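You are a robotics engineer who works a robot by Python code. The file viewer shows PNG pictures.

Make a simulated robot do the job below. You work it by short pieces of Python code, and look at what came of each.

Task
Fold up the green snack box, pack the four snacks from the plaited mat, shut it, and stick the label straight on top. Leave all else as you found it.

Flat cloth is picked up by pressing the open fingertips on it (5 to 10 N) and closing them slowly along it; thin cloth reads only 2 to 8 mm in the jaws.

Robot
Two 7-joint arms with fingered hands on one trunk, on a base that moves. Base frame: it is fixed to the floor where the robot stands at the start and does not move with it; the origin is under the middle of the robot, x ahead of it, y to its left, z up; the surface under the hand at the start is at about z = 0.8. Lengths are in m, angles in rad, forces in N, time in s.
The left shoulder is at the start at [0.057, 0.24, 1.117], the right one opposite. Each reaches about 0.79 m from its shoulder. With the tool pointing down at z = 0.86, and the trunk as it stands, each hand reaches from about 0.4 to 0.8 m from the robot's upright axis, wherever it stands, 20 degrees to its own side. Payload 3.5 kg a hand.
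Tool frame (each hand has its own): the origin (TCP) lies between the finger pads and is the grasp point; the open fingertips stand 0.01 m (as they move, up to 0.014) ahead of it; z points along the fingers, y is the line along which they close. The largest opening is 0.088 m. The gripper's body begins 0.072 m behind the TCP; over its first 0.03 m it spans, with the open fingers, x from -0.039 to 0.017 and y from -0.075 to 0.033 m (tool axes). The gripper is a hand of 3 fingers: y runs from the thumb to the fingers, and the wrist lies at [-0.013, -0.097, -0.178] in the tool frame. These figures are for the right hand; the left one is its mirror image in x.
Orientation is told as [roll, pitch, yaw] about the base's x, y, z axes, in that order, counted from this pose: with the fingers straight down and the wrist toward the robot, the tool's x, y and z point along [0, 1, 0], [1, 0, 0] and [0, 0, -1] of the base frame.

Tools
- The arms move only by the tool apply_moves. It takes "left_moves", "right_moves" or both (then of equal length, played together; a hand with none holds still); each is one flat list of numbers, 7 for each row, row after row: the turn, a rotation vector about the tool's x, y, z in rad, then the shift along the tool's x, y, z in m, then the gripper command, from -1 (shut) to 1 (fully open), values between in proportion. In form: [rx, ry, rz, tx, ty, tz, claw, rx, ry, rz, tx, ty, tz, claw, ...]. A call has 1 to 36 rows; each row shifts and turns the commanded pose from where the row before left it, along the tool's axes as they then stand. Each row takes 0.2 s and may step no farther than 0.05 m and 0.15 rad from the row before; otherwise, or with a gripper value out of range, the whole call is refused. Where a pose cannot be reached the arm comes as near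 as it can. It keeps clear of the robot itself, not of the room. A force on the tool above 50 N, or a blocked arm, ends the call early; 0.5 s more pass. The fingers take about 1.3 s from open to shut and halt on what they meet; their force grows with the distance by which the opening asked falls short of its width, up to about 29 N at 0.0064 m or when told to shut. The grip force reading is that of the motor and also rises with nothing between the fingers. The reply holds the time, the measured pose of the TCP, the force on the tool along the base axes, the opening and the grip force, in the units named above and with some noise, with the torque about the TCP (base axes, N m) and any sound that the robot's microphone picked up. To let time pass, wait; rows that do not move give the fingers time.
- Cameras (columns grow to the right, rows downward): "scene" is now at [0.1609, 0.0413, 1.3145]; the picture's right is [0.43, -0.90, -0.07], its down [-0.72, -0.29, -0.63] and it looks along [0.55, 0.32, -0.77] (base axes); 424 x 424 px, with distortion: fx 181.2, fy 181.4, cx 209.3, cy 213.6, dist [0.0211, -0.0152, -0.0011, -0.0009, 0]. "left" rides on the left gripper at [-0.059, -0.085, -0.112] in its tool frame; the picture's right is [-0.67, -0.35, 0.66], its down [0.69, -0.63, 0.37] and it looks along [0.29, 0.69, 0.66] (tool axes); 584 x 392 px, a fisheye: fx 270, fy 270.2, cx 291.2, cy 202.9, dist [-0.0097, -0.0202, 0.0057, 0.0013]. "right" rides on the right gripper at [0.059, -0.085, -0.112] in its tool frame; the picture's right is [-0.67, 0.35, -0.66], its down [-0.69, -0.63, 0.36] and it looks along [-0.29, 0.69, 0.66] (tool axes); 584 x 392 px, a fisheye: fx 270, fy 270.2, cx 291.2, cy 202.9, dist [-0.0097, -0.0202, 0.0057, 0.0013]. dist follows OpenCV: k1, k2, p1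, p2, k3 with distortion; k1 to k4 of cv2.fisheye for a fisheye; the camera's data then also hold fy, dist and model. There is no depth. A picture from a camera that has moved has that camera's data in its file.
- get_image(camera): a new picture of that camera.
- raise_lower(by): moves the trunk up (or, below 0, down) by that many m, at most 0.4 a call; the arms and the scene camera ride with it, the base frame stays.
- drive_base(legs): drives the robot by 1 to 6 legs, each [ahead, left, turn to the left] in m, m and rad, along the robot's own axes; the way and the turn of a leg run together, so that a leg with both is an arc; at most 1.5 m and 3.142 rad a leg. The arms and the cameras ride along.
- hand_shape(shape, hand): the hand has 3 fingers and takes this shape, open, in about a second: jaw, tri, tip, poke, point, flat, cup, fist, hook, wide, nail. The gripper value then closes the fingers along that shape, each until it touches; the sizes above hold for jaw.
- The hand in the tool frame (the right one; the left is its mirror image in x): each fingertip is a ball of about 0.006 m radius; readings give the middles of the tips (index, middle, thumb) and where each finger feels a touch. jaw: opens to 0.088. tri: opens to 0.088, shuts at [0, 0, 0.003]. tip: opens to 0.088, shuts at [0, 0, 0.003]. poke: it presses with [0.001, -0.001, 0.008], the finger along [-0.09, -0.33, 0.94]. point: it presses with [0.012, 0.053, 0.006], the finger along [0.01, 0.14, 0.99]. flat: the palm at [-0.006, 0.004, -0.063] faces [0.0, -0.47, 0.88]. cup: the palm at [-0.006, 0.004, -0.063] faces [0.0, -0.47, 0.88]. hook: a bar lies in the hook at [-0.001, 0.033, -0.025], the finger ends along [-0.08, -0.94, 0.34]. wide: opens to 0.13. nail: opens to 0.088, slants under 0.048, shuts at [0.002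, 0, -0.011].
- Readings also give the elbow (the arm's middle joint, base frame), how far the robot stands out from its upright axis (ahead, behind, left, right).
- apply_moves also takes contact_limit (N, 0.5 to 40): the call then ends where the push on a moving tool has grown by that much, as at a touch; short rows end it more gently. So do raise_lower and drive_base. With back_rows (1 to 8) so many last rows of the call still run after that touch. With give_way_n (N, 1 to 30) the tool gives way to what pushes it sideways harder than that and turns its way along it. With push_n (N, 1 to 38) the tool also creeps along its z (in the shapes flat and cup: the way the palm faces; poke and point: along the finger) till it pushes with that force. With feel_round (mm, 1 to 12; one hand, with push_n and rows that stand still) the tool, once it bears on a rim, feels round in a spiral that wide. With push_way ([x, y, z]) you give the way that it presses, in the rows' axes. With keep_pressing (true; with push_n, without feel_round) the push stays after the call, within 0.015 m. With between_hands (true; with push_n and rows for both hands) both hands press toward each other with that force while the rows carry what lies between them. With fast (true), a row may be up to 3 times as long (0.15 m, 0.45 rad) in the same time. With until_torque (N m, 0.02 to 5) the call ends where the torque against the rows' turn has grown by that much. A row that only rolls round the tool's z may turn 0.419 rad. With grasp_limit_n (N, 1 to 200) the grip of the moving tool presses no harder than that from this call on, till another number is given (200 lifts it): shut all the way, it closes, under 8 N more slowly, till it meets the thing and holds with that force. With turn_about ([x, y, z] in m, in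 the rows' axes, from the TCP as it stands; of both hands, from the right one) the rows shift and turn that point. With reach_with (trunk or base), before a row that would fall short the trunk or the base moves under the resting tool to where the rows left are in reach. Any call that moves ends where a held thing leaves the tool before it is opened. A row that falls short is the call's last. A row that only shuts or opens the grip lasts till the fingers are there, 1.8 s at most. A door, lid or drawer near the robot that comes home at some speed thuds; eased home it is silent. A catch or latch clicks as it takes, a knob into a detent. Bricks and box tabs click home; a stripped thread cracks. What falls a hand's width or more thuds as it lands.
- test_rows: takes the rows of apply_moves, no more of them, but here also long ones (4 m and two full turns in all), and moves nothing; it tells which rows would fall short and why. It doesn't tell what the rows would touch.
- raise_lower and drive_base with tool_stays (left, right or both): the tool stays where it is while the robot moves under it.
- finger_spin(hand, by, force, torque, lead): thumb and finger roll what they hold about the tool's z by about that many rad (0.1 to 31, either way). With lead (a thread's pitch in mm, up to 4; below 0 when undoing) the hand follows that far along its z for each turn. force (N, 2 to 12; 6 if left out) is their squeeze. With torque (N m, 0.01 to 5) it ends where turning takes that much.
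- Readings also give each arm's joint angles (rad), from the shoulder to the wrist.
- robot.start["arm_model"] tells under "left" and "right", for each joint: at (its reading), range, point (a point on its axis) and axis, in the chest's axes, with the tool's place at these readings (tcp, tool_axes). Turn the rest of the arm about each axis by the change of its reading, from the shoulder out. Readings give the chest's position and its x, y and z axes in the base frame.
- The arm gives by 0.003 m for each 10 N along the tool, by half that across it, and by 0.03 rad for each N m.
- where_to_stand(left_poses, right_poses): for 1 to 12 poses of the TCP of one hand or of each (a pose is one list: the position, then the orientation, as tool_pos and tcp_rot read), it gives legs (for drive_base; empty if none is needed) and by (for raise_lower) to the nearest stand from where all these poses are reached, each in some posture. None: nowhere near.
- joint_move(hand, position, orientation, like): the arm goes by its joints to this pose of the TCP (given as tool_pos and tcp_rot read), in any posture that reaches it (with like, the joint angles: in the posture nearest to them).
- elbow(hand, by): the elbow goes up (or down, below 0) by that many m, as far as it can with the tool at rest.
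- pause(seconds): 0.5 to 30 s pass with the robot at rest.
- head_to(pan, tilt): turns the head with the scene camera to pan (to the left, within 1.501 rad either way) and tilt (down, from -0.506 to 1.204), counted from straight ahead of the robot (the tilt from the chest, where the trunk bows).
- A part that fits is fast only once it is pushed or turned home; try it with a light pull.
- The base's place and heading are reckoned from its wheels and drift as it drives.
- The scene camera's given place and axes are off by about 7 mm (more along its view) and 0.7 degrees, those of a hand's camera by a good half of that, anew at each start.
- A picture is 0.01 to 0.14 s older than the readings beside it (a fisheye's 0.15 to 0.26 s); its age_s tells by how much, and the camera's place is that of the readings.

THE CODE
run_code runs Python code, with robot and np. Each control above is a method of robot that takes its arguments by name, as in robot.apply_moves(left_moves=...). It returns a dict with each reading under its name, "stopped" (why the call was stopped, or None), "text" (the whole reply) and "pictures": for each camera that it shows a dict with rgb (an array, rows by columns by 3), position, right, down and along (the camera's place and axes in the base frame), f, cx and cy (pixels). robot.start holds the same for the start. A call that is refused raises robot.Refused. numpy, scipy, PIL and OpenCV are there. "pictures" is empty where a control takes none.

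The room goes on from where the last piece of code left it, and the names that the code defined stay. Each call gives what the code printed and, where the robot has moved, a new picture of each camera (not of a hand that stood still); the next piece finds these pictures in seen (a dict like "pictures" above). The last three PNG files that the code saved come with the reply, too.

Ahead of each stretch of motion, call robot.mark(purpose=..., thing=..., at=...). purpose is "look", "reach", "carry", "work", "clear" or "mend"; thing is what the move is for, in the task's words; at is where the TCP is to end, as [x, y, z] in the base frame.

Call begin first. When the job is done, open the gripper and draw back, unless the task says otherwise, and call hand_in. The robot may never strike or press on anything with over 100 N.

Request:
begin()

```text
The code runs in /workdir/runs/start0.
time: 0.0
left_tool_pos: [0.3936, 0.4304, 0.9706]
left_tcp_rot: [-0.002, 0.002, -0.002]
left_contact_force: [-1.1, 0.4, 0.0]
left_moment: [0.0, -0.04, 0.02]
left_opening: 0.0877
left_gripper_force: 0.0
left_shape: jaw
left_fingertips: [[-0.0052, 0.0498, 0.0013], [0.0092, 0.0507, 0.003], [0.0, -0.0496, 0.0011]]
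left_joint angles: [-0.223, 1.321, 0.642, 2.224, 1.726, -1.562, 0.913]
left_elbow: [0.0398, 0.5365, 1.0605]
right_tool_pos: [0.4042, 0.0215, 1.0244]
right_tcp_rot: [-0.001, -0.001, -0.001]
right_contact_force: [-0.7, -0.3, -0.7]
right_moment: [-0.02, -0.01, 0.01]
right_opening: 0.0873
right_gripper_force: 0.0
right_shape: jaw
right_fingertips: [[0.005, 0.0488, 0.0012], [-0.0092, 0.0506, 0.0033], [0.0002, -0.0502, 0.0018]]
right_joint angles: [2.175, 0.688, -1.513, 2.143, -2.351, 1.759, -1.723]
right_elbow: [0.3503, -0.2653, 1.2863]
trunk travel left (down, up): [-0.2, 0.255]
robot x, y, heading: [-0.0014, 0.0025, 0.001]
stands out: [0.469, 0.238, 0.606, 0.33]
chest position: [0.024, 0.0014, 1.1218]
chest axes: [[0.9849, -0.0003, -0.1733], [0.0, 1.0, -0.0016], [0.1733, 0.0016, 0.9849]]
head pan, tilt: [0.45, 0.728]
at 0 s; pictures: scene, right, left
```

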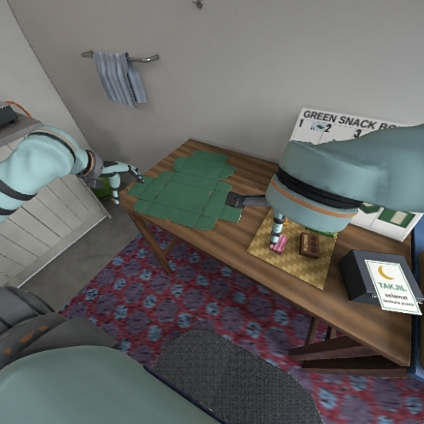

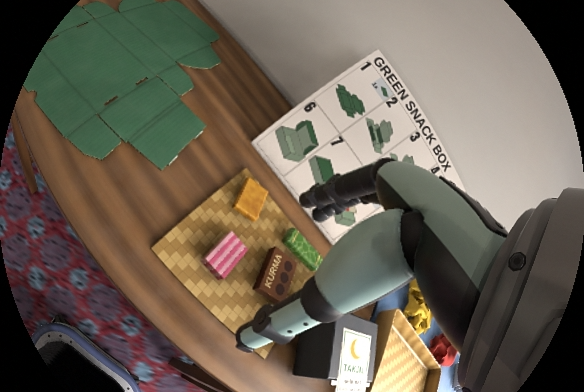

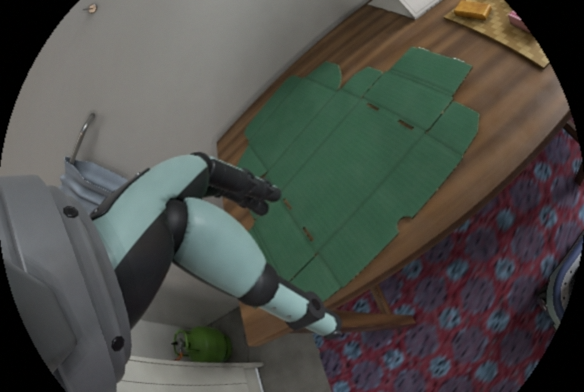

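```python
import numpy as np, cv2, os
from PIL import Image
print(os.getcwd())
S=robot.start
print(S.keys())
print(S['text'])
P=S['pictures']
for k in P:
    print(k,{a:(b if a!='rgb' else b.shape) for a,b in P[k].items()})
def save(img,name,sc=3,box=None):
    if box is not None:
        img=img[box[1]:box[3],box[0]:box[2]]
    im=cv2.resize(img,None,fx=sc,fy=sc,interpolation=cv2.INTER_CUBIC)
    Image.fromarray(im).save(name)
save(P['scene']['rgb'],'s.png',3)
save(P['right']['rgb'],'r.png',2.5)
save(P['left']['rgb'],'l.png',2.5)
print(S['arm_model'])
print([m for m in dir(robot) if not m.startswith('_')])
```

```text
/workdir/runs/start0
dict_keys(['stopped', 'text', 'time', 'left_tool_pos', 'left_tcp_rot', 'left_contact_force', 'left_moment', 'left_opening', 'left_gripper_force', 'left_shape', 'left_fingertips', 'left_joint angles', 'left_elbow', 'right_tool_pos', 'right_tcp_rot', 'right_contact_force', 'right_moment', 'right_opening', 'right_gripper_force', 'right_shape', 'right_fingertips', 'right_joint angles', 'right_elbow', 'trunk travel left (down, up)', 'robot x, y, heading', 'stands out', 'chest position', 'chest axes', 'head pan, tilt', 'pictures', 'arm_model'])
time: 0.0
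left_tool_pos: [0.3936, 0.4304, 0.9706]
left_tcp_rot: [-0.002, 0.002, -0.002]
left_contact_force: [-1.1, 0.4, 0.0]
left_moment: [0.0, -0.04, 0.02]
left_opening: 0.0877
left_gripper_force: 0.0
left_shape: jaw
left_fingertips: [[-0.0052, 0.0498, 0.0013], [0.0092, 0.0507, 0.003], [0.0, -0.0496, 0.0011]]
left_joint angles: [-0.223, 1.321, 0.642, 2.224, 1.726, -1.562, 0.913]
left_elbow: [0.0398, 0.5365, 1.0605]
right_tool_pos: [0.4042, 0.0215, 1.0244]
right_tcp_rot: [-0.001, -0.001, -0.001]
right_contact_force: [-0.7, -0.3, -0.7]
right_moment: [-0.02, -0.01, 0.01]
right_opening: 0.0873
right_gripper_force: 0.0
right_shape: jaw
right_fingertips: [[0.005, 0.0488, 0.0012], [-0.0092, 0.0506, 0.0033], [0.0002, -0.0502, 0.0018]]
right_joint angles: [2.175, 0.688, -1.513, 2.143, -2.351, 1.759, -1.723]
right_elbow: [0.3503, -0.2653, 1.2863]
trunk travel left (down, up): [-0.2, 0.255]
robot x, y, heading: [-0.0014, 0.0025, 0.001]
stands out: [0.469, 0.238, 0.606, 0.33]
chest position: [0.024, 0.0014, 1.1218]
chest axes: [[0.9849, -0.0003, -0.1733], [0.0, 1.0, -0.0016], [0.1733, 0.0016, 0.9849]]
head pan, tilt: [0.45, 0.728]
scene {'position': array([0.1609, 0.0413, 1.3145]), 'right': array([ 0.4293, -0.9001, -0.0741]), 'down': array([-0.719 , -0.291 , -0.6312]), 'along': array([ 0.5466,  0.3242, -0.7721]), 'f': 181.2, 'cx': 209.3, 'cy': 213.6, 'fy': 181.4, 'dist': array([ 0.0211, -0.0152, -0.0011, -0.0009,  0.    ]), 'model': 'radial', 'age_s': 0.103, 'rgb': (424, 424, 3)}
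right {'position': array([0.3194, 0.0816, 1.1361]), 'right': array([ 0.3488, -0.6704,  0.6549]), 'down': array([-0.6295, -0.6853, -0.3662]), 'along': array([ 0.6943, -0.2845, -0.661 ]), 'f': 270.0, 'cx': 291.2, 'cy': 202.9, 'fy': 270.2, 'dist': array([-0.0097, -0.0202,  0.0057,  0.0013]), 'model': 'fisheye', 'age_s': 0.173, 'rgb': (392, 584, 3)}
left {'position': array([0.308 , 0.3727, 1.0824]), 'right': array([-0.3519, -0.6695, -0.6542]), 'down': array([-0.6282,  0.687 , -0.3651]), 'along': array([ 0.6938,  0.2825, -0.6623]), 'f': 270.0, 'cx': 291.2, 'cy': 202.9, 'fy': 270.2, 'dist': array([-0.0097, -0.0202,  0.0057,  0.0013]), 'model': 'fisheye', 'age_s': 0.213, 'rgb': (392, 584, 3)}
{'left': {'at': [-0.22323, 1.32121, 0.64193, 2.22303, 1.72526, -1.56224, 0.91263], 'range': [[-1.15192, 2.96706], [-0.40143, 2.56563], [-2.56563, 2.56563], [0.03491, 2.51327], [-2.86234, 2.86234], [-2.86234, 2.86234], [-3.00197, 3.00197]], 'point': [[0.037, 0.1712, 0.0011], [0.0325, 0.2384, 0.0017], [0.0221, 0.3256, -0.0194], [0.0236, 0.535, -0.057], [0.1079, 0.522, -0.0132], [0.2595, 0.4395, 0.0763], [0.2998, 0.4396, 0.0388]], 'axis': [[0.001, -0.9549, -0.2971], [0.9757, 0.066, -0.209], [0.1153, -0.9655, 0.2334], [0.4349, -0.1622, -0.8858], [-0.7798, 0.4241, -0.4605], [-0.8333, -0.5286, -0.1619], [-0.732, -0.0011, 0.6813]], 'slides': [False, False, False, False, False, False, False], 'tcp': [0.3859, 0.4271, -0.0819], 'tool_axes': [[0.0007, 1.0, 0.0024], [0.9847, -0.0011, 0.1745], [0.1745, 0.0022, -0.9847]]}, 'right': {'at': [2.17555, 0.68783, -1.5125, 2.14326, -2.35131, 1.75894, -1.72212], 'range': [[-1.15192, 2.96706], [-0.40143, 2.56563], [-2.56563, 2.56563], [0.03491, 2.51327], [-2.86234, 2.86234], [-2.86234, 2.86234], [-3.00197, 3.00197]], 'point': [[0.0371, -0.1748, 0.0006], [0.0534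, -0.233, 0.0303], [0.1221, -0.2517, 0.086], [0.2903, -0.2675, 0.2153], [0.2967, -0.1734, 0.1979], [0.262, 0.0053, 0.1297], [0.3023, 0.0054, 0.0923]], 'axis': [[-0.0005, -0.9558, 0.294], [0.5706, -0.2417, -0.7849], [0.7601, -0.2066, 0.6162], [-0.5877, 0.1861, 0.7874], [-0.1787, 0.9193, -0.3506], [-0.2168, 0.1331, -0.9671], [0.7323, 0.0021, -0.681]], 'slides': [False, False, False, False, False, False, False], 'tcp': [0.3885, 0.0185, -0.0284], 'tool_axes': [[-0.0004, 1.0, 0.0027], [0.9846, -0.0001, 0.175], [0.175, 0.0027, -0.9846]]}}
['Refused', 'start']
at 0 s; pictures: s.png, r.png, l.png
```

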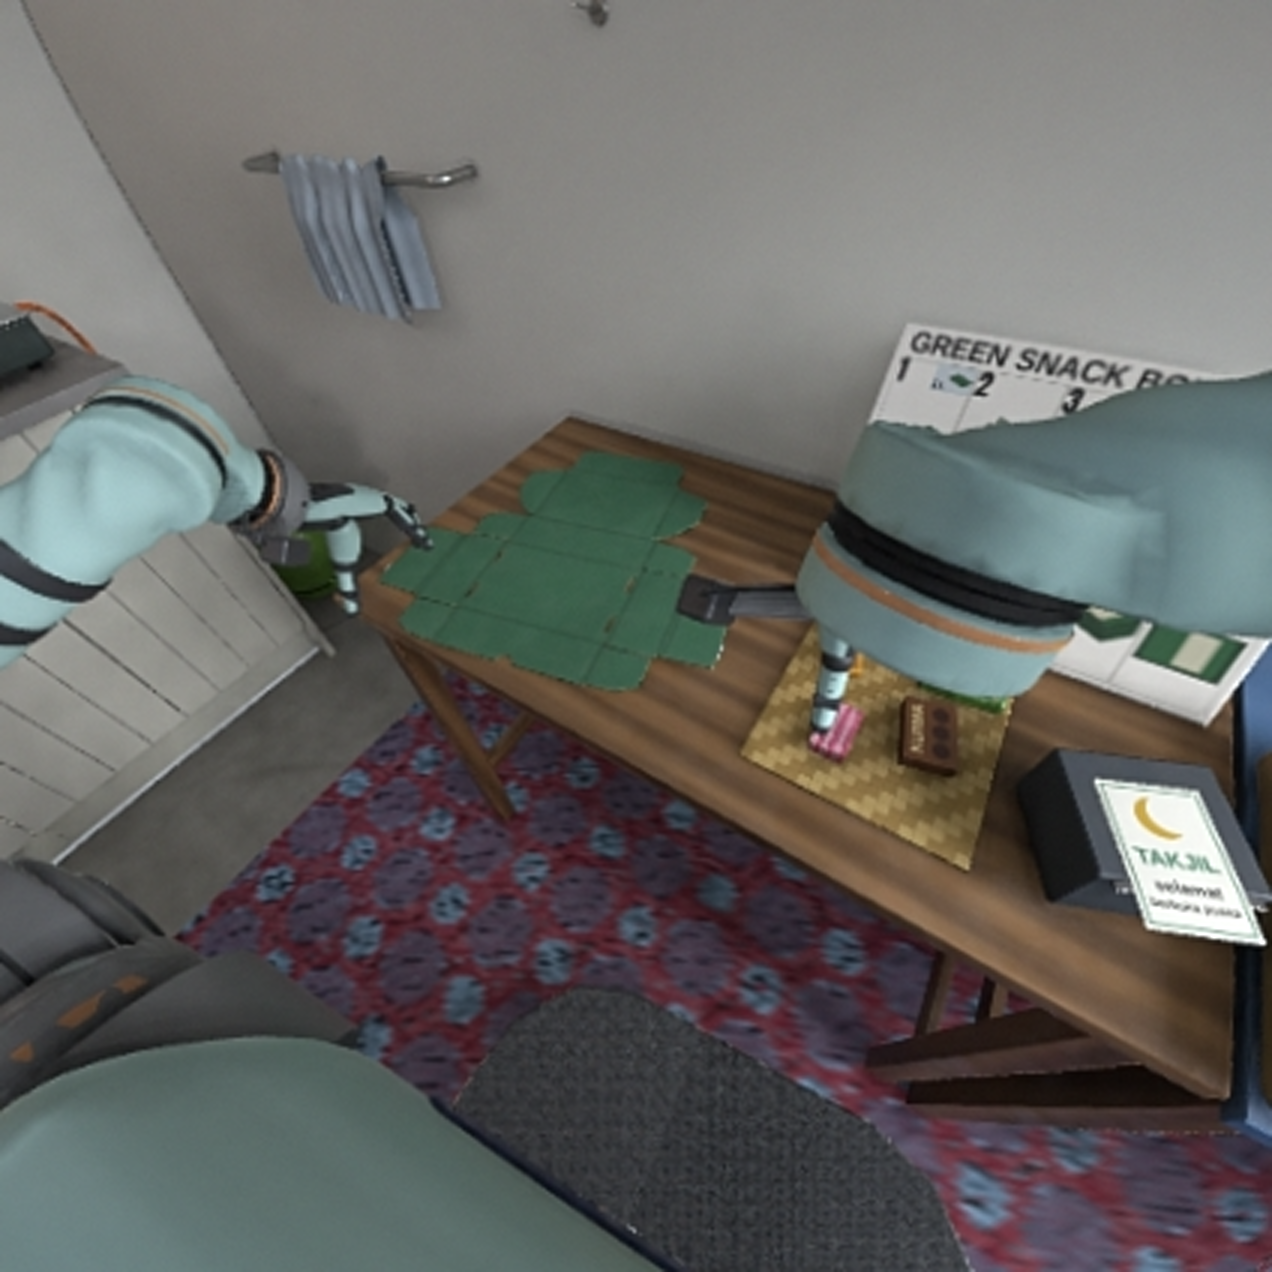

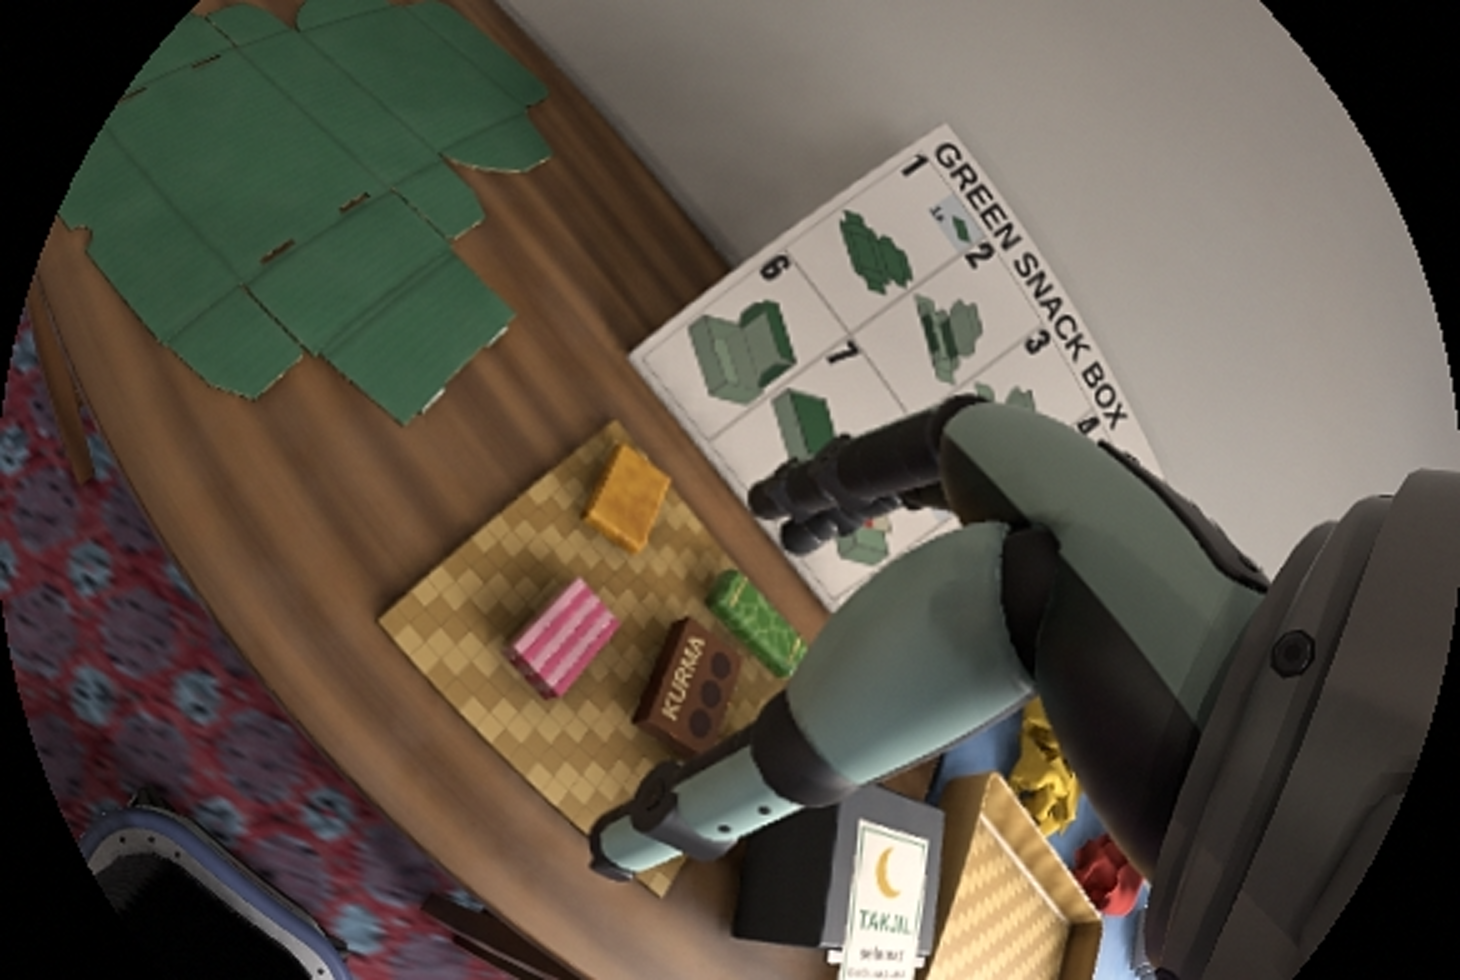

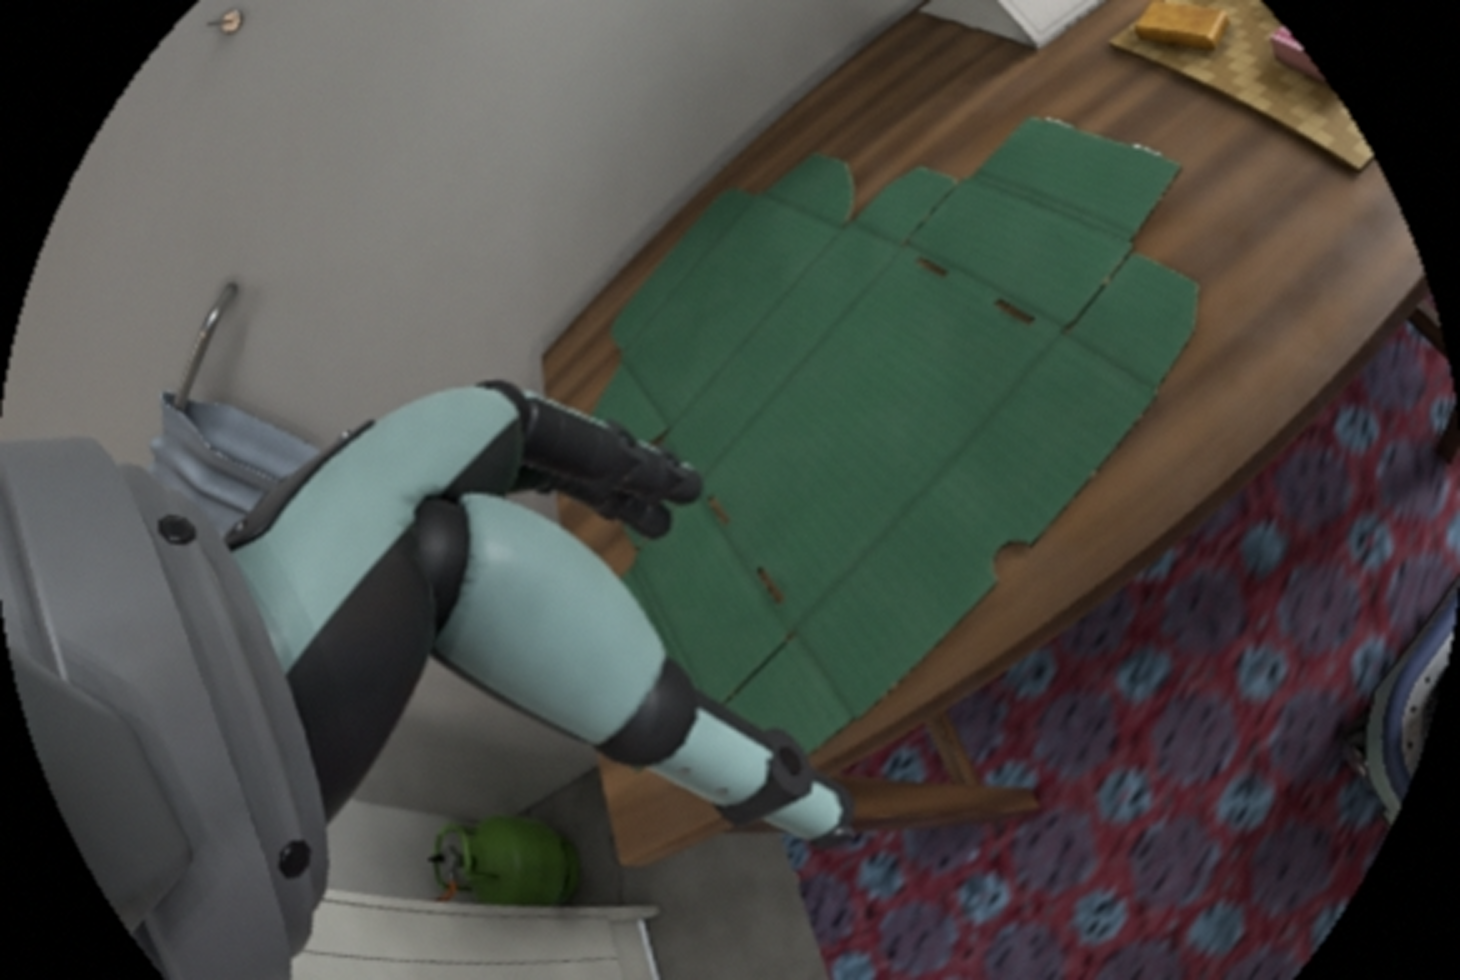

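```python
from scipy.spatial.transform import Rotation as Rot
np.set_printoptions(precision=4,suppress=True,linewidth=160)
def proj(c,X):
    X=np.asarray(X,float); d=X-c['position']
    x=d@c['right']; y=d@c['down']; z=d@c['along']; k=c['dist']
    if c['model']=='fisheye':
        r=np.hypot(x,y)+1e-12; th=np.arctan2(r,z)
        td=th*(1+k[0]*th**2+k[1]*th**4+k[2]*th**6+k[3]*th**8)
        u=td*x/r; v=td*y/r
    else:
        z=np.where(z>1e-3,z,1e-3)
        a=x/z;b=y/z;r2=a*a+b*b; r2c=np.minimum(r2,3.2)
        g=1+k[0]*r2c+k[1]*r2c**2+k[4]*r2c**3
        u=a*g+2*k[2]*a*b+k[3]*(r2+2*a*a); v=b*g+k[2]*(r2+2*b*b)+2*k[3]*a*b
    return np.stack([c['f']*u+c['cx'],c['fy']*v+c['cy']],-1)
def ray(c,uv):
    uv=np.asarray(uv,float); u=(uv[...,0]-c['cx'])/c['f']; v=(uv[...,1]-c['cy'])/c['fy']; k=c['dist']
    if c['model']=='fisheye':
        td=np.hypot(u,v)+1e-12; th=td.copy()
        for i in range(20): th=td/(1+k[0]*th**2+k[1]*th**4+k[2]*th**6+k[3]*th**8)
        x=np.sin(th)*u/td;y=np.sin(th)*v/td;z=np.cos(th)
    else:
        a=u.copy();b=v.copy()
        for i in range(30):
            r2=a*a+b*b; g=1+k[0]*r2+k[1]*r2**2+k[4]*r2**3
            a,b=(u-(2*k[2]*a*b+k[3]*(r2+2*a*a)))/g,(v-(k[2]*(r2+2*b*b)+2*k[3]*a*b))/g
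        x,y,z=a,b,np.ones_like(a)
    d=x[...,None]*c['right']+y[...,None]*c['down']+z[...,None]*c['along']
    return d/np.linalg.norm(d,axis=-1,keepdims=True)
def onz(c,uv,z):
    d=ray(c,np.atleast_2d(uv)); t=(z-c['position'][2])/d[:,2]
    return np.squeeze(c['position']+d*t[:,None])
def tri(obs):
    A=np.zeros((3,3));b=np.zeros(3)
    for c,uv in obs:
        d=ray(c,np.atleast_2d(uv))[0];M=np.eye(3)-np.outer(d,d);A+=M;b+=M@c['position']
    X=np.linalg.solve(A,b)
    return X,[float(np.linalg.norm(proj(c,X)-uv)) for c,uv in obs]
def ortho(c,z,xr,yr,ppm=1500,name=None,grid=0.05,gain=1.0):
    H=int((xr[1]-xr[0])*ppm);W=int((yr[1]-yr[0])*ppm)
    xs=xr[1]-np.arange(H)/ppm; ys=yr[1]-np.arange(W)/ppm
    X=np.stack([np.repeat(xs[:,None],W,1),np.repeat(ys[None],H,0),np.full((H,W),z)],-1)
    uv=proj(c,X).astype(np.float32)
    im=cv2.remap(c['rgb'],uv[...,0],uv[...,1],cv2.INTER_CUBIC)
    im=np.clip(im.astype(float)*gain,0,255).astype(np.uint8)
    if grid:
        for x in np.arange(np.ceil(xr[0]/grid)*grid,xr[1],grid):
            r=int(round((xr[1]-x)*ppm)); cv2.putText(im,'%.2f'%x,(2,r-2),0,0.45,(255,255,0),1)
            for y in np.arange(np.ceil(yr[0]/grid)*grid,yr[1],grid):
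                cc=int(round((yr[1]-y)*ppm)); cv2.drawMarker(im,(cc,r),(255,255,0),cv2.MARKER_CROSS,7,1)
        for y in np.arange(np.ceil(yr[0]/grid)*grid,yr[1],grid):
            cc=int(round((yr[1]-y)*ppm)); cv2.putText(im,'%.2f'%y,(cc-15,12),0,0.45,(255,255,0),1)
    if name: Image.fromarray(im).save(name)
    return im
def pin(c,look,up=(0,0,1),fov=40,size=1000,name=None,gain=1.0):
    a=np.asarray(look,float)-c['position'];a/=np.linalg.norm(a)
    r=np.cross(a,up);r/=np.linalg.norm(r);d=np.cross(a,r)
    f=size/2/np.tan(np.radians(fov/2))
    g=(np.arange(size)-size/2)/f
    X=c['position']+a+g[None,:,None]*r+g[:,None,None]*d
    uv=proj(c,X).astype(np.float32)
    im=cv2.remap(c['rgb'],uv[...,0],uv[...,1],cv2.INTER_CUBIC)
    im=np.clip(im.astype(float)*gain,0,255).astype(np.uint8)
    if name: Image.fromarray(im).save(name)
    return dict(position=c['position'],right=r,down=d,along=a,f=f,fy=f,cx=size/2,cy=size/2,dist=np.zeros(5),model='radial',rgb=im)
# triangulate few points
pts={'matFL':[('scene',(741/3,752/3)),('right',(379/2.5,622/2.5)),('left',(1360/2.5,168/2.5))],
'slotRF':[('scene',(609/3,622/3)),('right',(278/2.5,250/2.5)),('left',(1014/2.5,311/2.5))],
'slotRB':[('scene',(632/3,584/3)),('right',(354/2.5,202/2.5)),('left',(932/2.5,267/2.5))],
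'slotLB':[('scene',(497/3,555/3)),('right',(206/2.5,62/2.5)),('left',(719/2.5,511/2.5))],
'slotLF':[('scene',(468/3,592/3)),('right',(133/2.5,94/2.5)),('left',(769/2.5,585/2.5))],
}
for k,v in pts.items(): print(k,tri([(P[a],np.array(b)-0.3) for a,b in v]))
def avg(cam,n=8):
    ims=[robot.get_image(camera=cam) for i in range(n)]
    cs=[i['pictures'][cam] for i in ims]
    c=dict(cs[-1]); c['rgb']=np.clip(np.mean([x['rgb'].astype(float) for x in cs],0),0,255).astype(np.uint8)
    return c
r=robot.get_image(camera='right'); print(r.keys(), r['text'])
```

```text
matFL (array([0.4363, 0.0805, 0.7992]), [1.8793567639007436, 5.88242389851572, 2.3668388147578066])
slotRF (array([0.5482, 0.29  , 0.7988]), [1.5269545969123892, 3.08244074824803, 2.276698469985269])
slotRB (array([0.6229, 0.2949, 0.7968]), [1.0699265067294905, 2.006122312844465, 1.9945246556887424])
slotLB (array([0.6055, 0.5011, 0.7981]), [1.5397692284943258, 1.8487404309008209, 2.24783081878972])
slotLF (array([0.532 , 0.4966, 0.7975]), [2.44849124535539, 2.386834665631622, 3.719698857872767])
dict_keys(['stopped', 'text', 'taken', 'pictures']) taken
at 0 s; pictures: none, as the robot has not moved
```

```python
A0={k:avg(k,8) for k in ['scene','left','right']}
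ortho(A0['left'],0.799,(0.38,0.95),(0.08,0.72),1800,'ol.png',gain=1.5)
ortho(A0['right'],0.799,(0.38,0.95),(-0.2,0.6),1600,'or.png',gain=1.4)
d=ray(A0['right'],np.array([[355,140.]]))[0]
pin(A0['right'],A0['right']['position']+d,fov=55,size=1300,name='board.png',gain=1.3);
```

```text
at 0 s; pictures: ol.png, or.png, board.png
```

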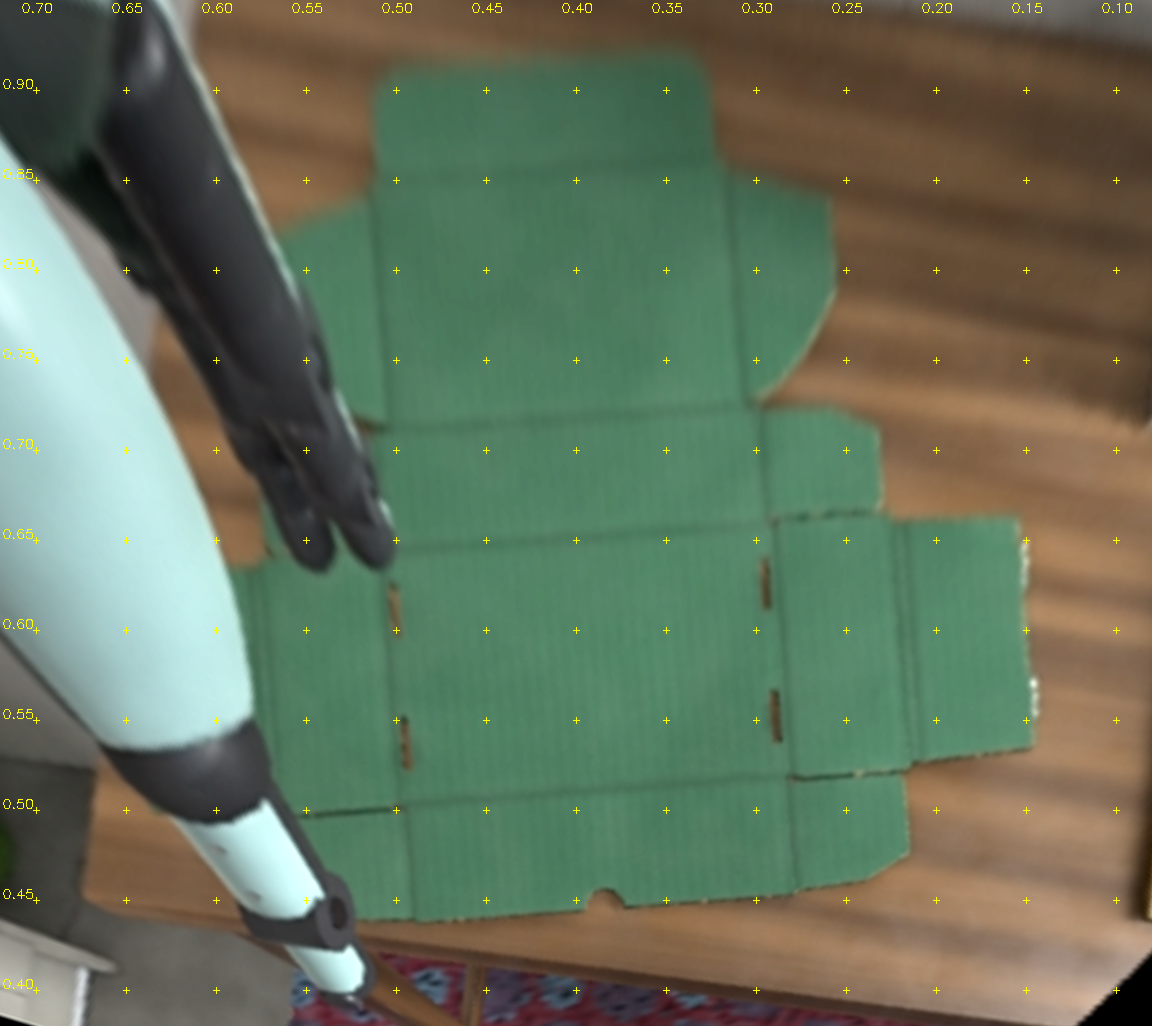

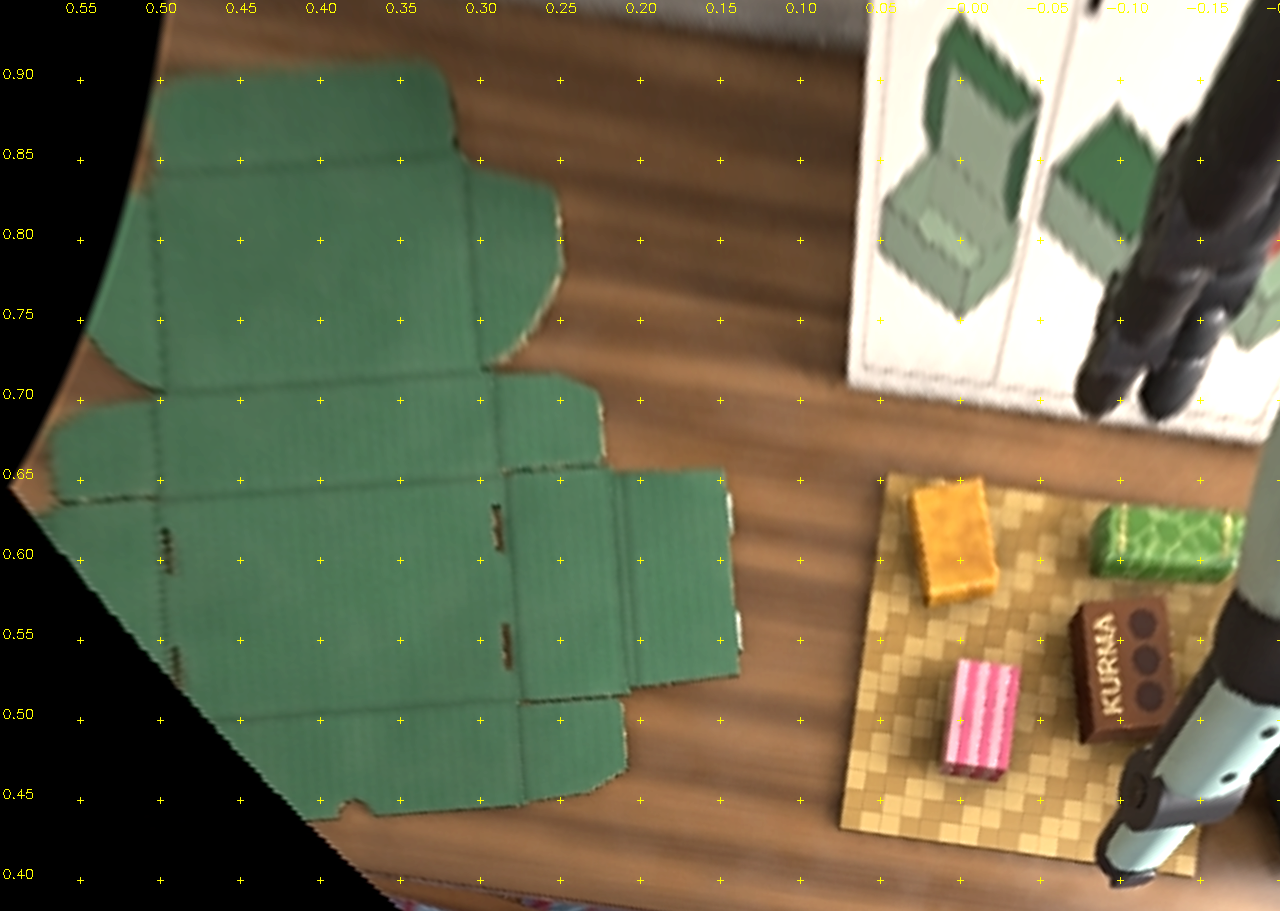

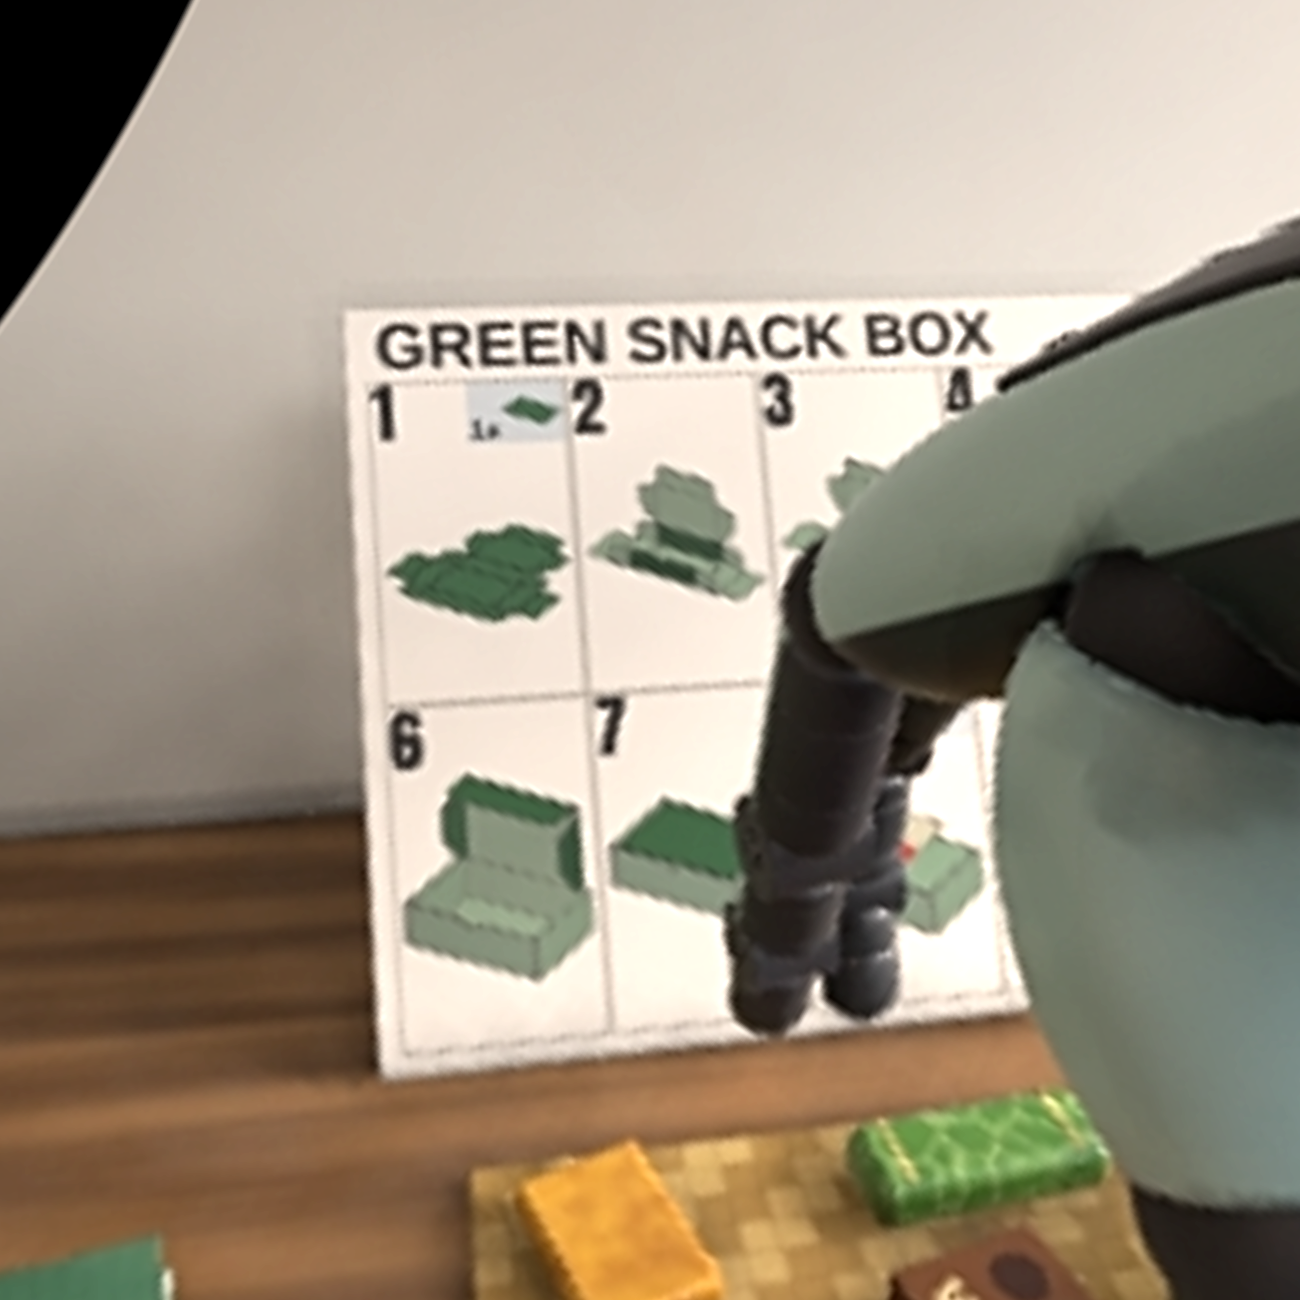

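```python
xr=(0.40,0.95);yr=(0.10,0.62);ppm=2000
oL=ortho(A0['left'],0.799,xr,yr,ppm,grid=0,gain=1.4)
oR=ortho(A0['right'],0.799,xr,yr,ppm,grid=0,gain=1.4)
def feat(im):
    f=im.astype(np.float32); g=np.log(f[...,1]+5)*1.0-0.5*np.log(f[...,0]+5)
    return cv2.GaussianBlur(g,(0,0),2.0)-cv2.GaussianBlur(g,(0,0),12)
fL,fR=feat(oL),feat(oR)
def match(x,y,w=36,s=36):
    r=int((xr[1]-x)*ppm);c=int((yr[1]-y)*ppm)
    t=fL[r-w:r+w,c-w:c+w];I=fR[r-w-s:r+w+s,c-w-s:c+w+s]
    m=cv2.matchTemplate(I,t,cv2.TM_CCOEFF_NORMED);_,mx,_,loc=cv2.minMaxLoc(m)
    dx=-(loc[1]-s)/ppm;dy=-(loc[0]-s)/ppm
    X,e=tri([(A0['left'],proj(A0['left'],[x,y,.799])),(A0['right'],proj(A0['right'],[x+dx,y+dy,.799]))])
    return round(mx,2),round(dx*1000,1),round(dy*1000,1),X
for n,(x,y) in dict(slotRF=(.552,.29),slotRB=(.626,.295),baseFR=(.519,.283),baseBR=(.661,.291),innerF=(.535,.146),innerB=(.662,.154),earFR=(.475,.216),earBR=(.712,.232),notch=(.45,.384),lidR=(.84,.259),lidcorn=(.86,.32),tuckR=(.91,.33),hingeR=(.725,.3),hingeL=(.712,.505),rimF=(.525,.215),rimB=(.665,.225)).items():
    try: print(n,match(x,y))
    except Exception as e: print(n,'err')
Image.fromarray(np.stack([oL[...,1],oR[...,1],oR[...,1]],-1)).save('ov.png')
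sc=A0['scene']
for n,uv,z in [('cab foot',(332/3,655/3),0),('cab foot2',(60/3,862/3),0),('leg foot L',(510/3,818/3),0),('leg foot R',(870/3,1062/3),0),('table FL',(362/3,585/3),.797),('table FR',(1228/3,1095/3),.797),('table BL',(570/3,417/3),.797),('base front',(590/3,990/3),0.25),('base front2',(900/3,1150/3),0.25)]:
    print(n,onz(sc,uv,z))
pin(A0['left'],[0.47,0.33,0.8],fov=40,size=1200,name='z1.png',gain=1.5)
pin(A0['right'],[0.55,0.2,0.8],fov=40,size=1200,name='z2.png',gain=1.5);
```

```text
slotRF (0.98, -6.0, -6.5, array([0.5531, 0.2884, 0.7934]))
slotRB (0.95, -6.0, -6.5, array([0.6283, 0.2935, 0.7935]))
baseFR (0.96, -6.0, -7.0, array([0.52  , 0.2811, 0.7927]))
baseBR (0.93, -6.5, -7.0, array([0.6642, 0.2893, 0.793 ]))
innerF (0.96, -6.5, -7.5, array([0.5371, 0.1406, 0.7912]))
innerB (0.96, -6.5, -6.5, array([0.6661, 0.1497, 0.7922]))
earFR (0.98, -6.5, -6.5, array([0.4748, 0.2129, 0.7928]))
earBR (0.94, -7.5, -7.0, array([0.7163, 0.2293, 0.7925]))
notch (0.87, -5.0, -6.0, array([0.4496, 0.3838, 0.794 ]))
lidR (0.9, -7.5, -6.0, array([0.8448, 0.2572, 0.7937]))
lidcorn (0.9, -7.0, -7.0, array([0.8664, 0.3188, 0.7932]))
tuckR (0.9, -8.0, -5.5, array([0.9132, 0.3293, 0.7951]))
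hingeR (0.95, -6.5, -8.0, array([0.7308, 0.2982, 0.792 ]))
hingeL (0.78, -8.0, -7.0, array([0.7111, 0.5046, 0.7964]))
rimF (0.96, -6.0, -7.0, array([0.5265, 0.2116, 0.7922]))
rimB (0.95, -6.0, -7.5, array([0.67  , 0.2217, 0.7917]))
cab foot [0.6798 1.4521 0.    ]
cab foot2 [-0.1043  1.6187  0.    ]
leg foot L [0.462  0.6215 0.    ]
leg foot R [ 0.3468 -0.2638  0.    ]
table FL [0.4774 0.651  0.797 ]
table FR [ 0.3153 -0.3084  0.797 ]
table BL [0.9745 0.5922 0.797 ]
base front [0.2132 0.2235 0.25  ]
base front2 [ 0.2286 -0.262   0.25  ]
at 0 s; pictures: ov.png, z1.png, z2.png
```

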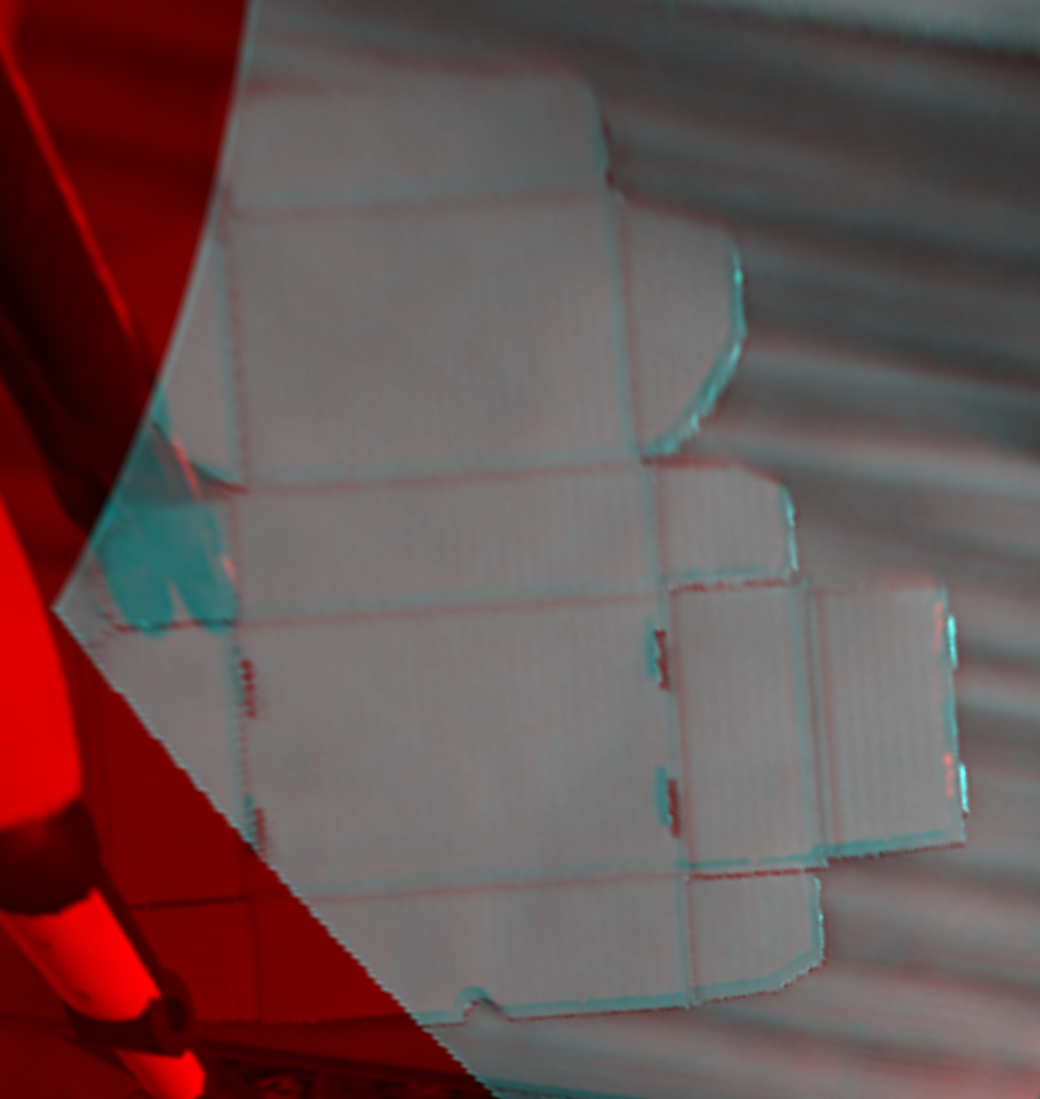

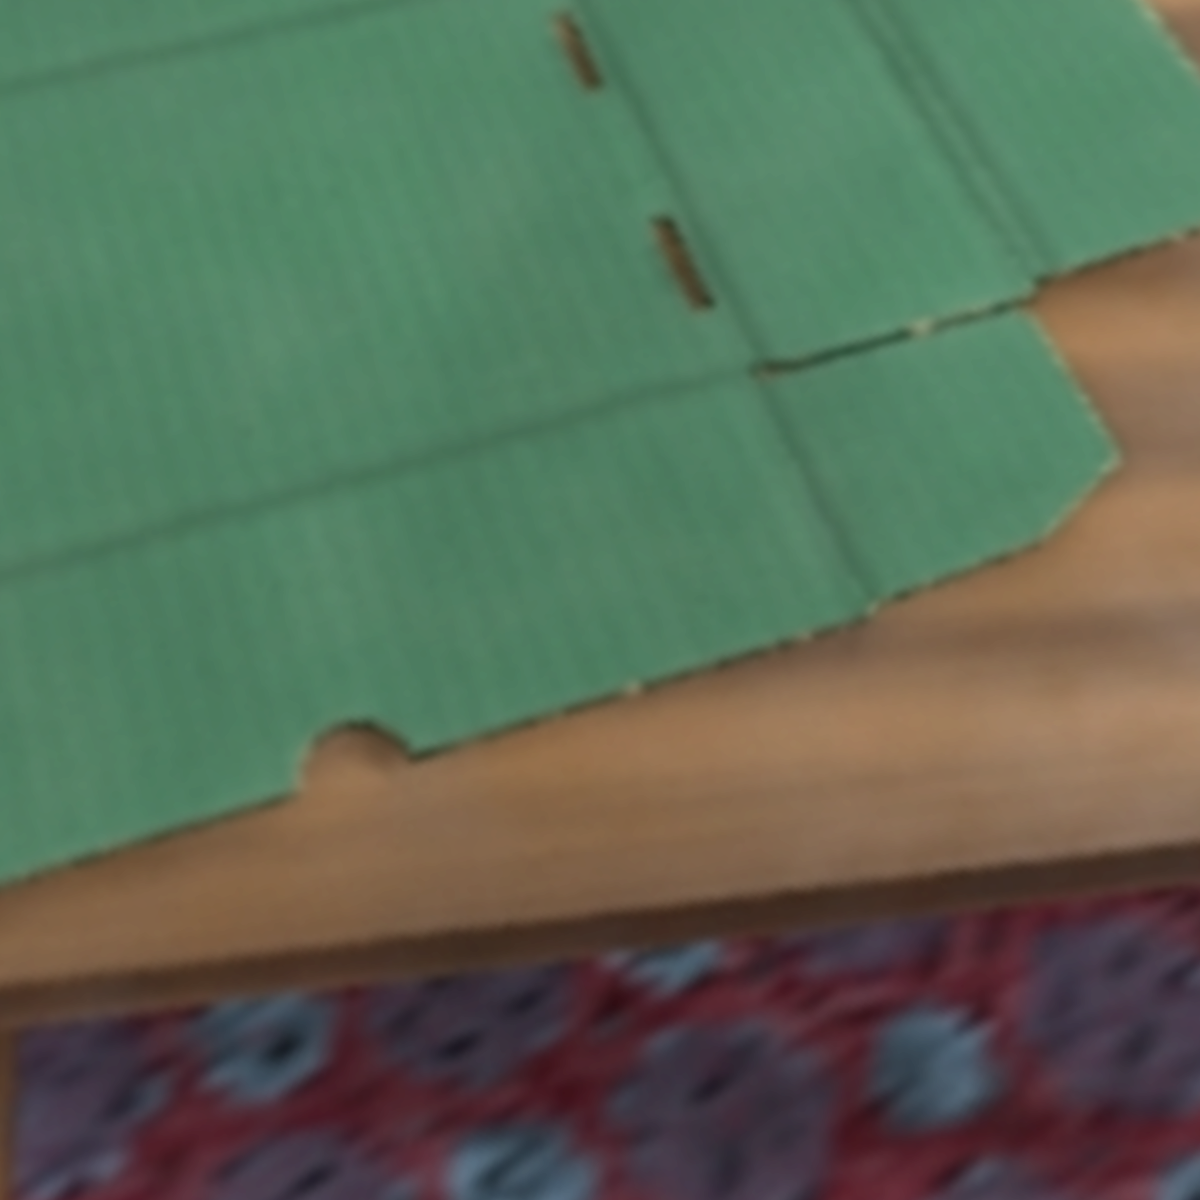

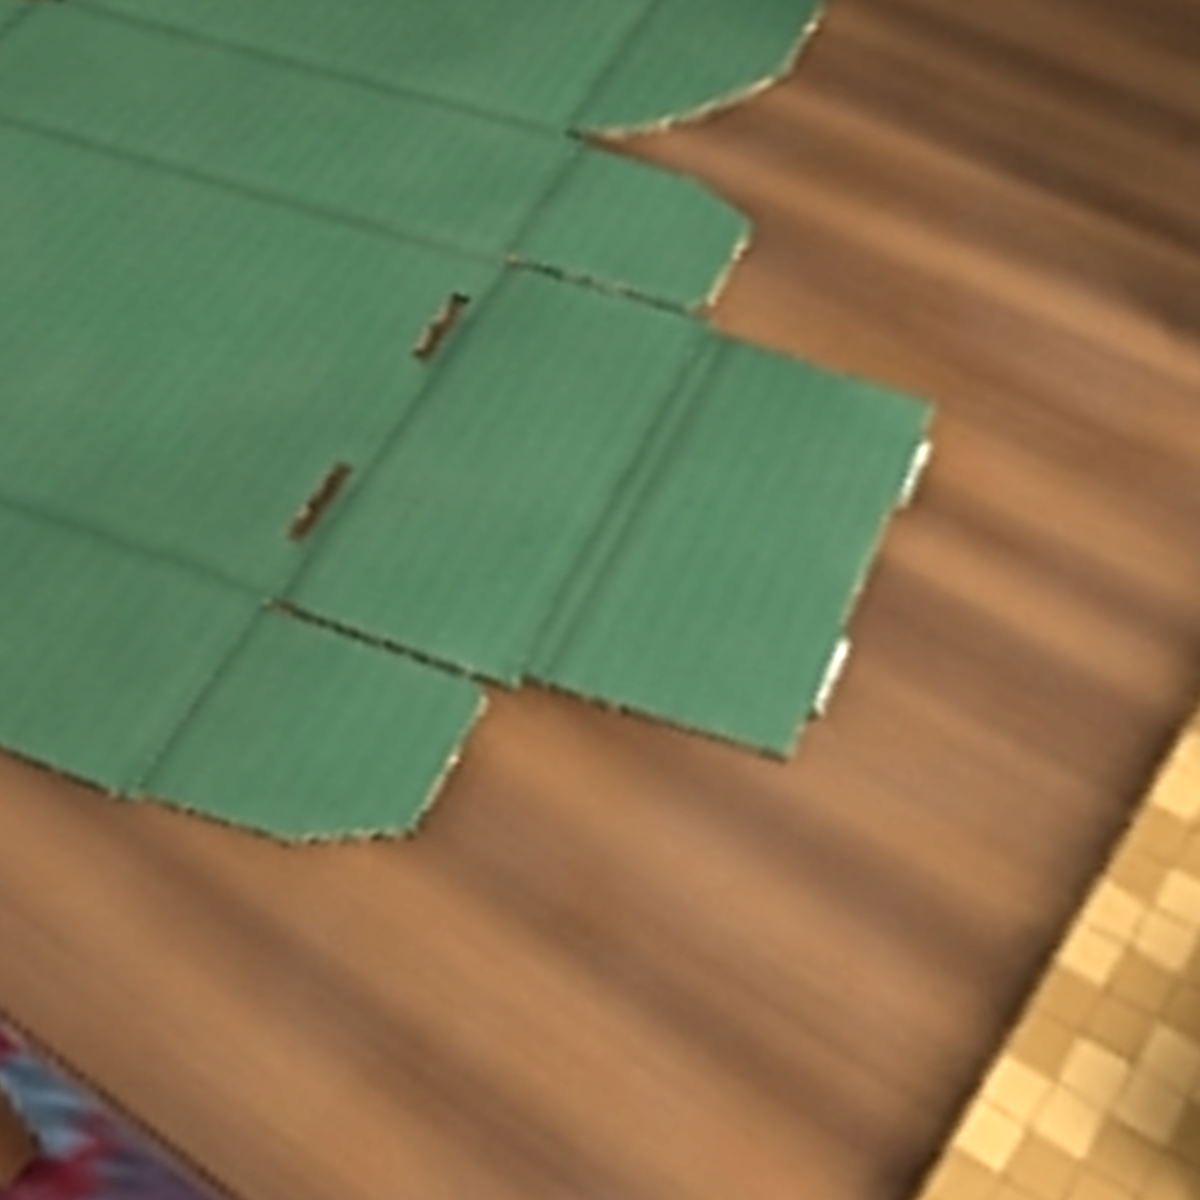

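```python
R0=np.array([[0,1,0],[1,0,0],[0,0,-1.]])
def RPY(r): return Rot.from_euler('xyz',r).as_matrix()@R0
def toRPY(R): return Rot.from_matrix(R@R0.T).as_euler('xyz')
def rv(v): return Rot.from_rotvec(np.asarray(v,float)).as_matrix()
def unit(v): v=np.asarray(v,float); return v/np.linalg.norm(v)
AM=S['arm_model']
def fk(h,q,chest=None,full=False):
    m=AM[h];R=np.eye(3);t=np.zeros(3);pts=[];axs=[]
    for i in range(7):
        a=unit(m['axis'][i]);p=np.array(m['point'][i])
        pts.append(R@p+t);axs.append(R@a)
        Ri=rv(a*(q[i]-m['at'][i]))
        t=t+R@(p-Ri@p);R=R@Ri
    p=R@np.array(m['tcp'])+t;Rt=R@np.array(m['tool_axes']).T
    pts=np.array(pts);axs=np.array(axs)
    if chest is not None:
        cp,cR=chest;p=cR@p+cp;Rt=cR@Rt;pts=pts@cR.T+cp;axs=axs@cR.T
    return (p,Rt,pts,axs) if full else (p,Rt)
def chest_of(r): return np.array(r['chest position']),np.array(r['chest axes']).T
for h in ['left','right']:
    p,R,pts,axs=fk(h,S[h+'_joint angles'],chest_of(S),True)
    print(h,p,toRPY(R));print((pts-p)@R);print(axs@R)
save(A0['right']['rgb'],'a.png',9,(225,290,345,375))
save(A0['right']['rgb'],'b.png',9,(285,140,410,240))
save(A0['scene']['rgb'],'c.png',9,(320,190,424,325))
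```

```text
left [0.3898 0.4278 0.9737] [-0.0004 -0.0015 -0.0019]
[[-0.2558 -0.3285 -0.1429]
 [-0.1887 -0.3329 -0.1442]
 [-0.1015 -0.347  -0.1251]
 [ 0.1078 -0.3525 -0.0876]
 [ 0.095  -0.2619 -0.116 ]
 [ 0.0127 -0.0969 -0.1778]
 [ 0.0127 -0.0637 -0.1339]]
[[-0.9553 -0.0491  0.2916]
 [ 0.0672  0.9242  0.3762]
 [-0.9649  0.1562 -0.2111]
 [-0.1631  0.274   0.9479]
 [ 0.4228 -0.8487  0.318 ]
 [-0.5293 -0.8484  0.013 ]
 [ 0.0001 -0.602  -0.7987]]
right [0.4018 0.0195 1.0262] [ 0.0002 -0.0009 -0.0003]
[[-0.193  -0.341  -0.0904]
 [-0.2511 -0.3198 -0.1169]
 [-0.2697 -0.2424 -0.1598]
 [-0.2854 -0.0542 -0.2578]
 [-0.1913 -0.0509 -0.2393]
 [-0.0127 -0.0969 -0.1778]
 [-0.0127 -0.0638 -0.134 ]]
[[-0.9553  0.051  -0.2913]
 [-0.2433  0.4248  0.8721]
 [-0.2057  0.8561 -0.4743]
 [ 0.1882 -0.4411 -0.8777]
 [ 0.9188 -0.2368  0.3159]
 [ 0.1313 -0.3827  0.9146]
 [-0.0001  0.6019  0.7987]]
at 0 s; pictures: a.png, b.png, c.png
```

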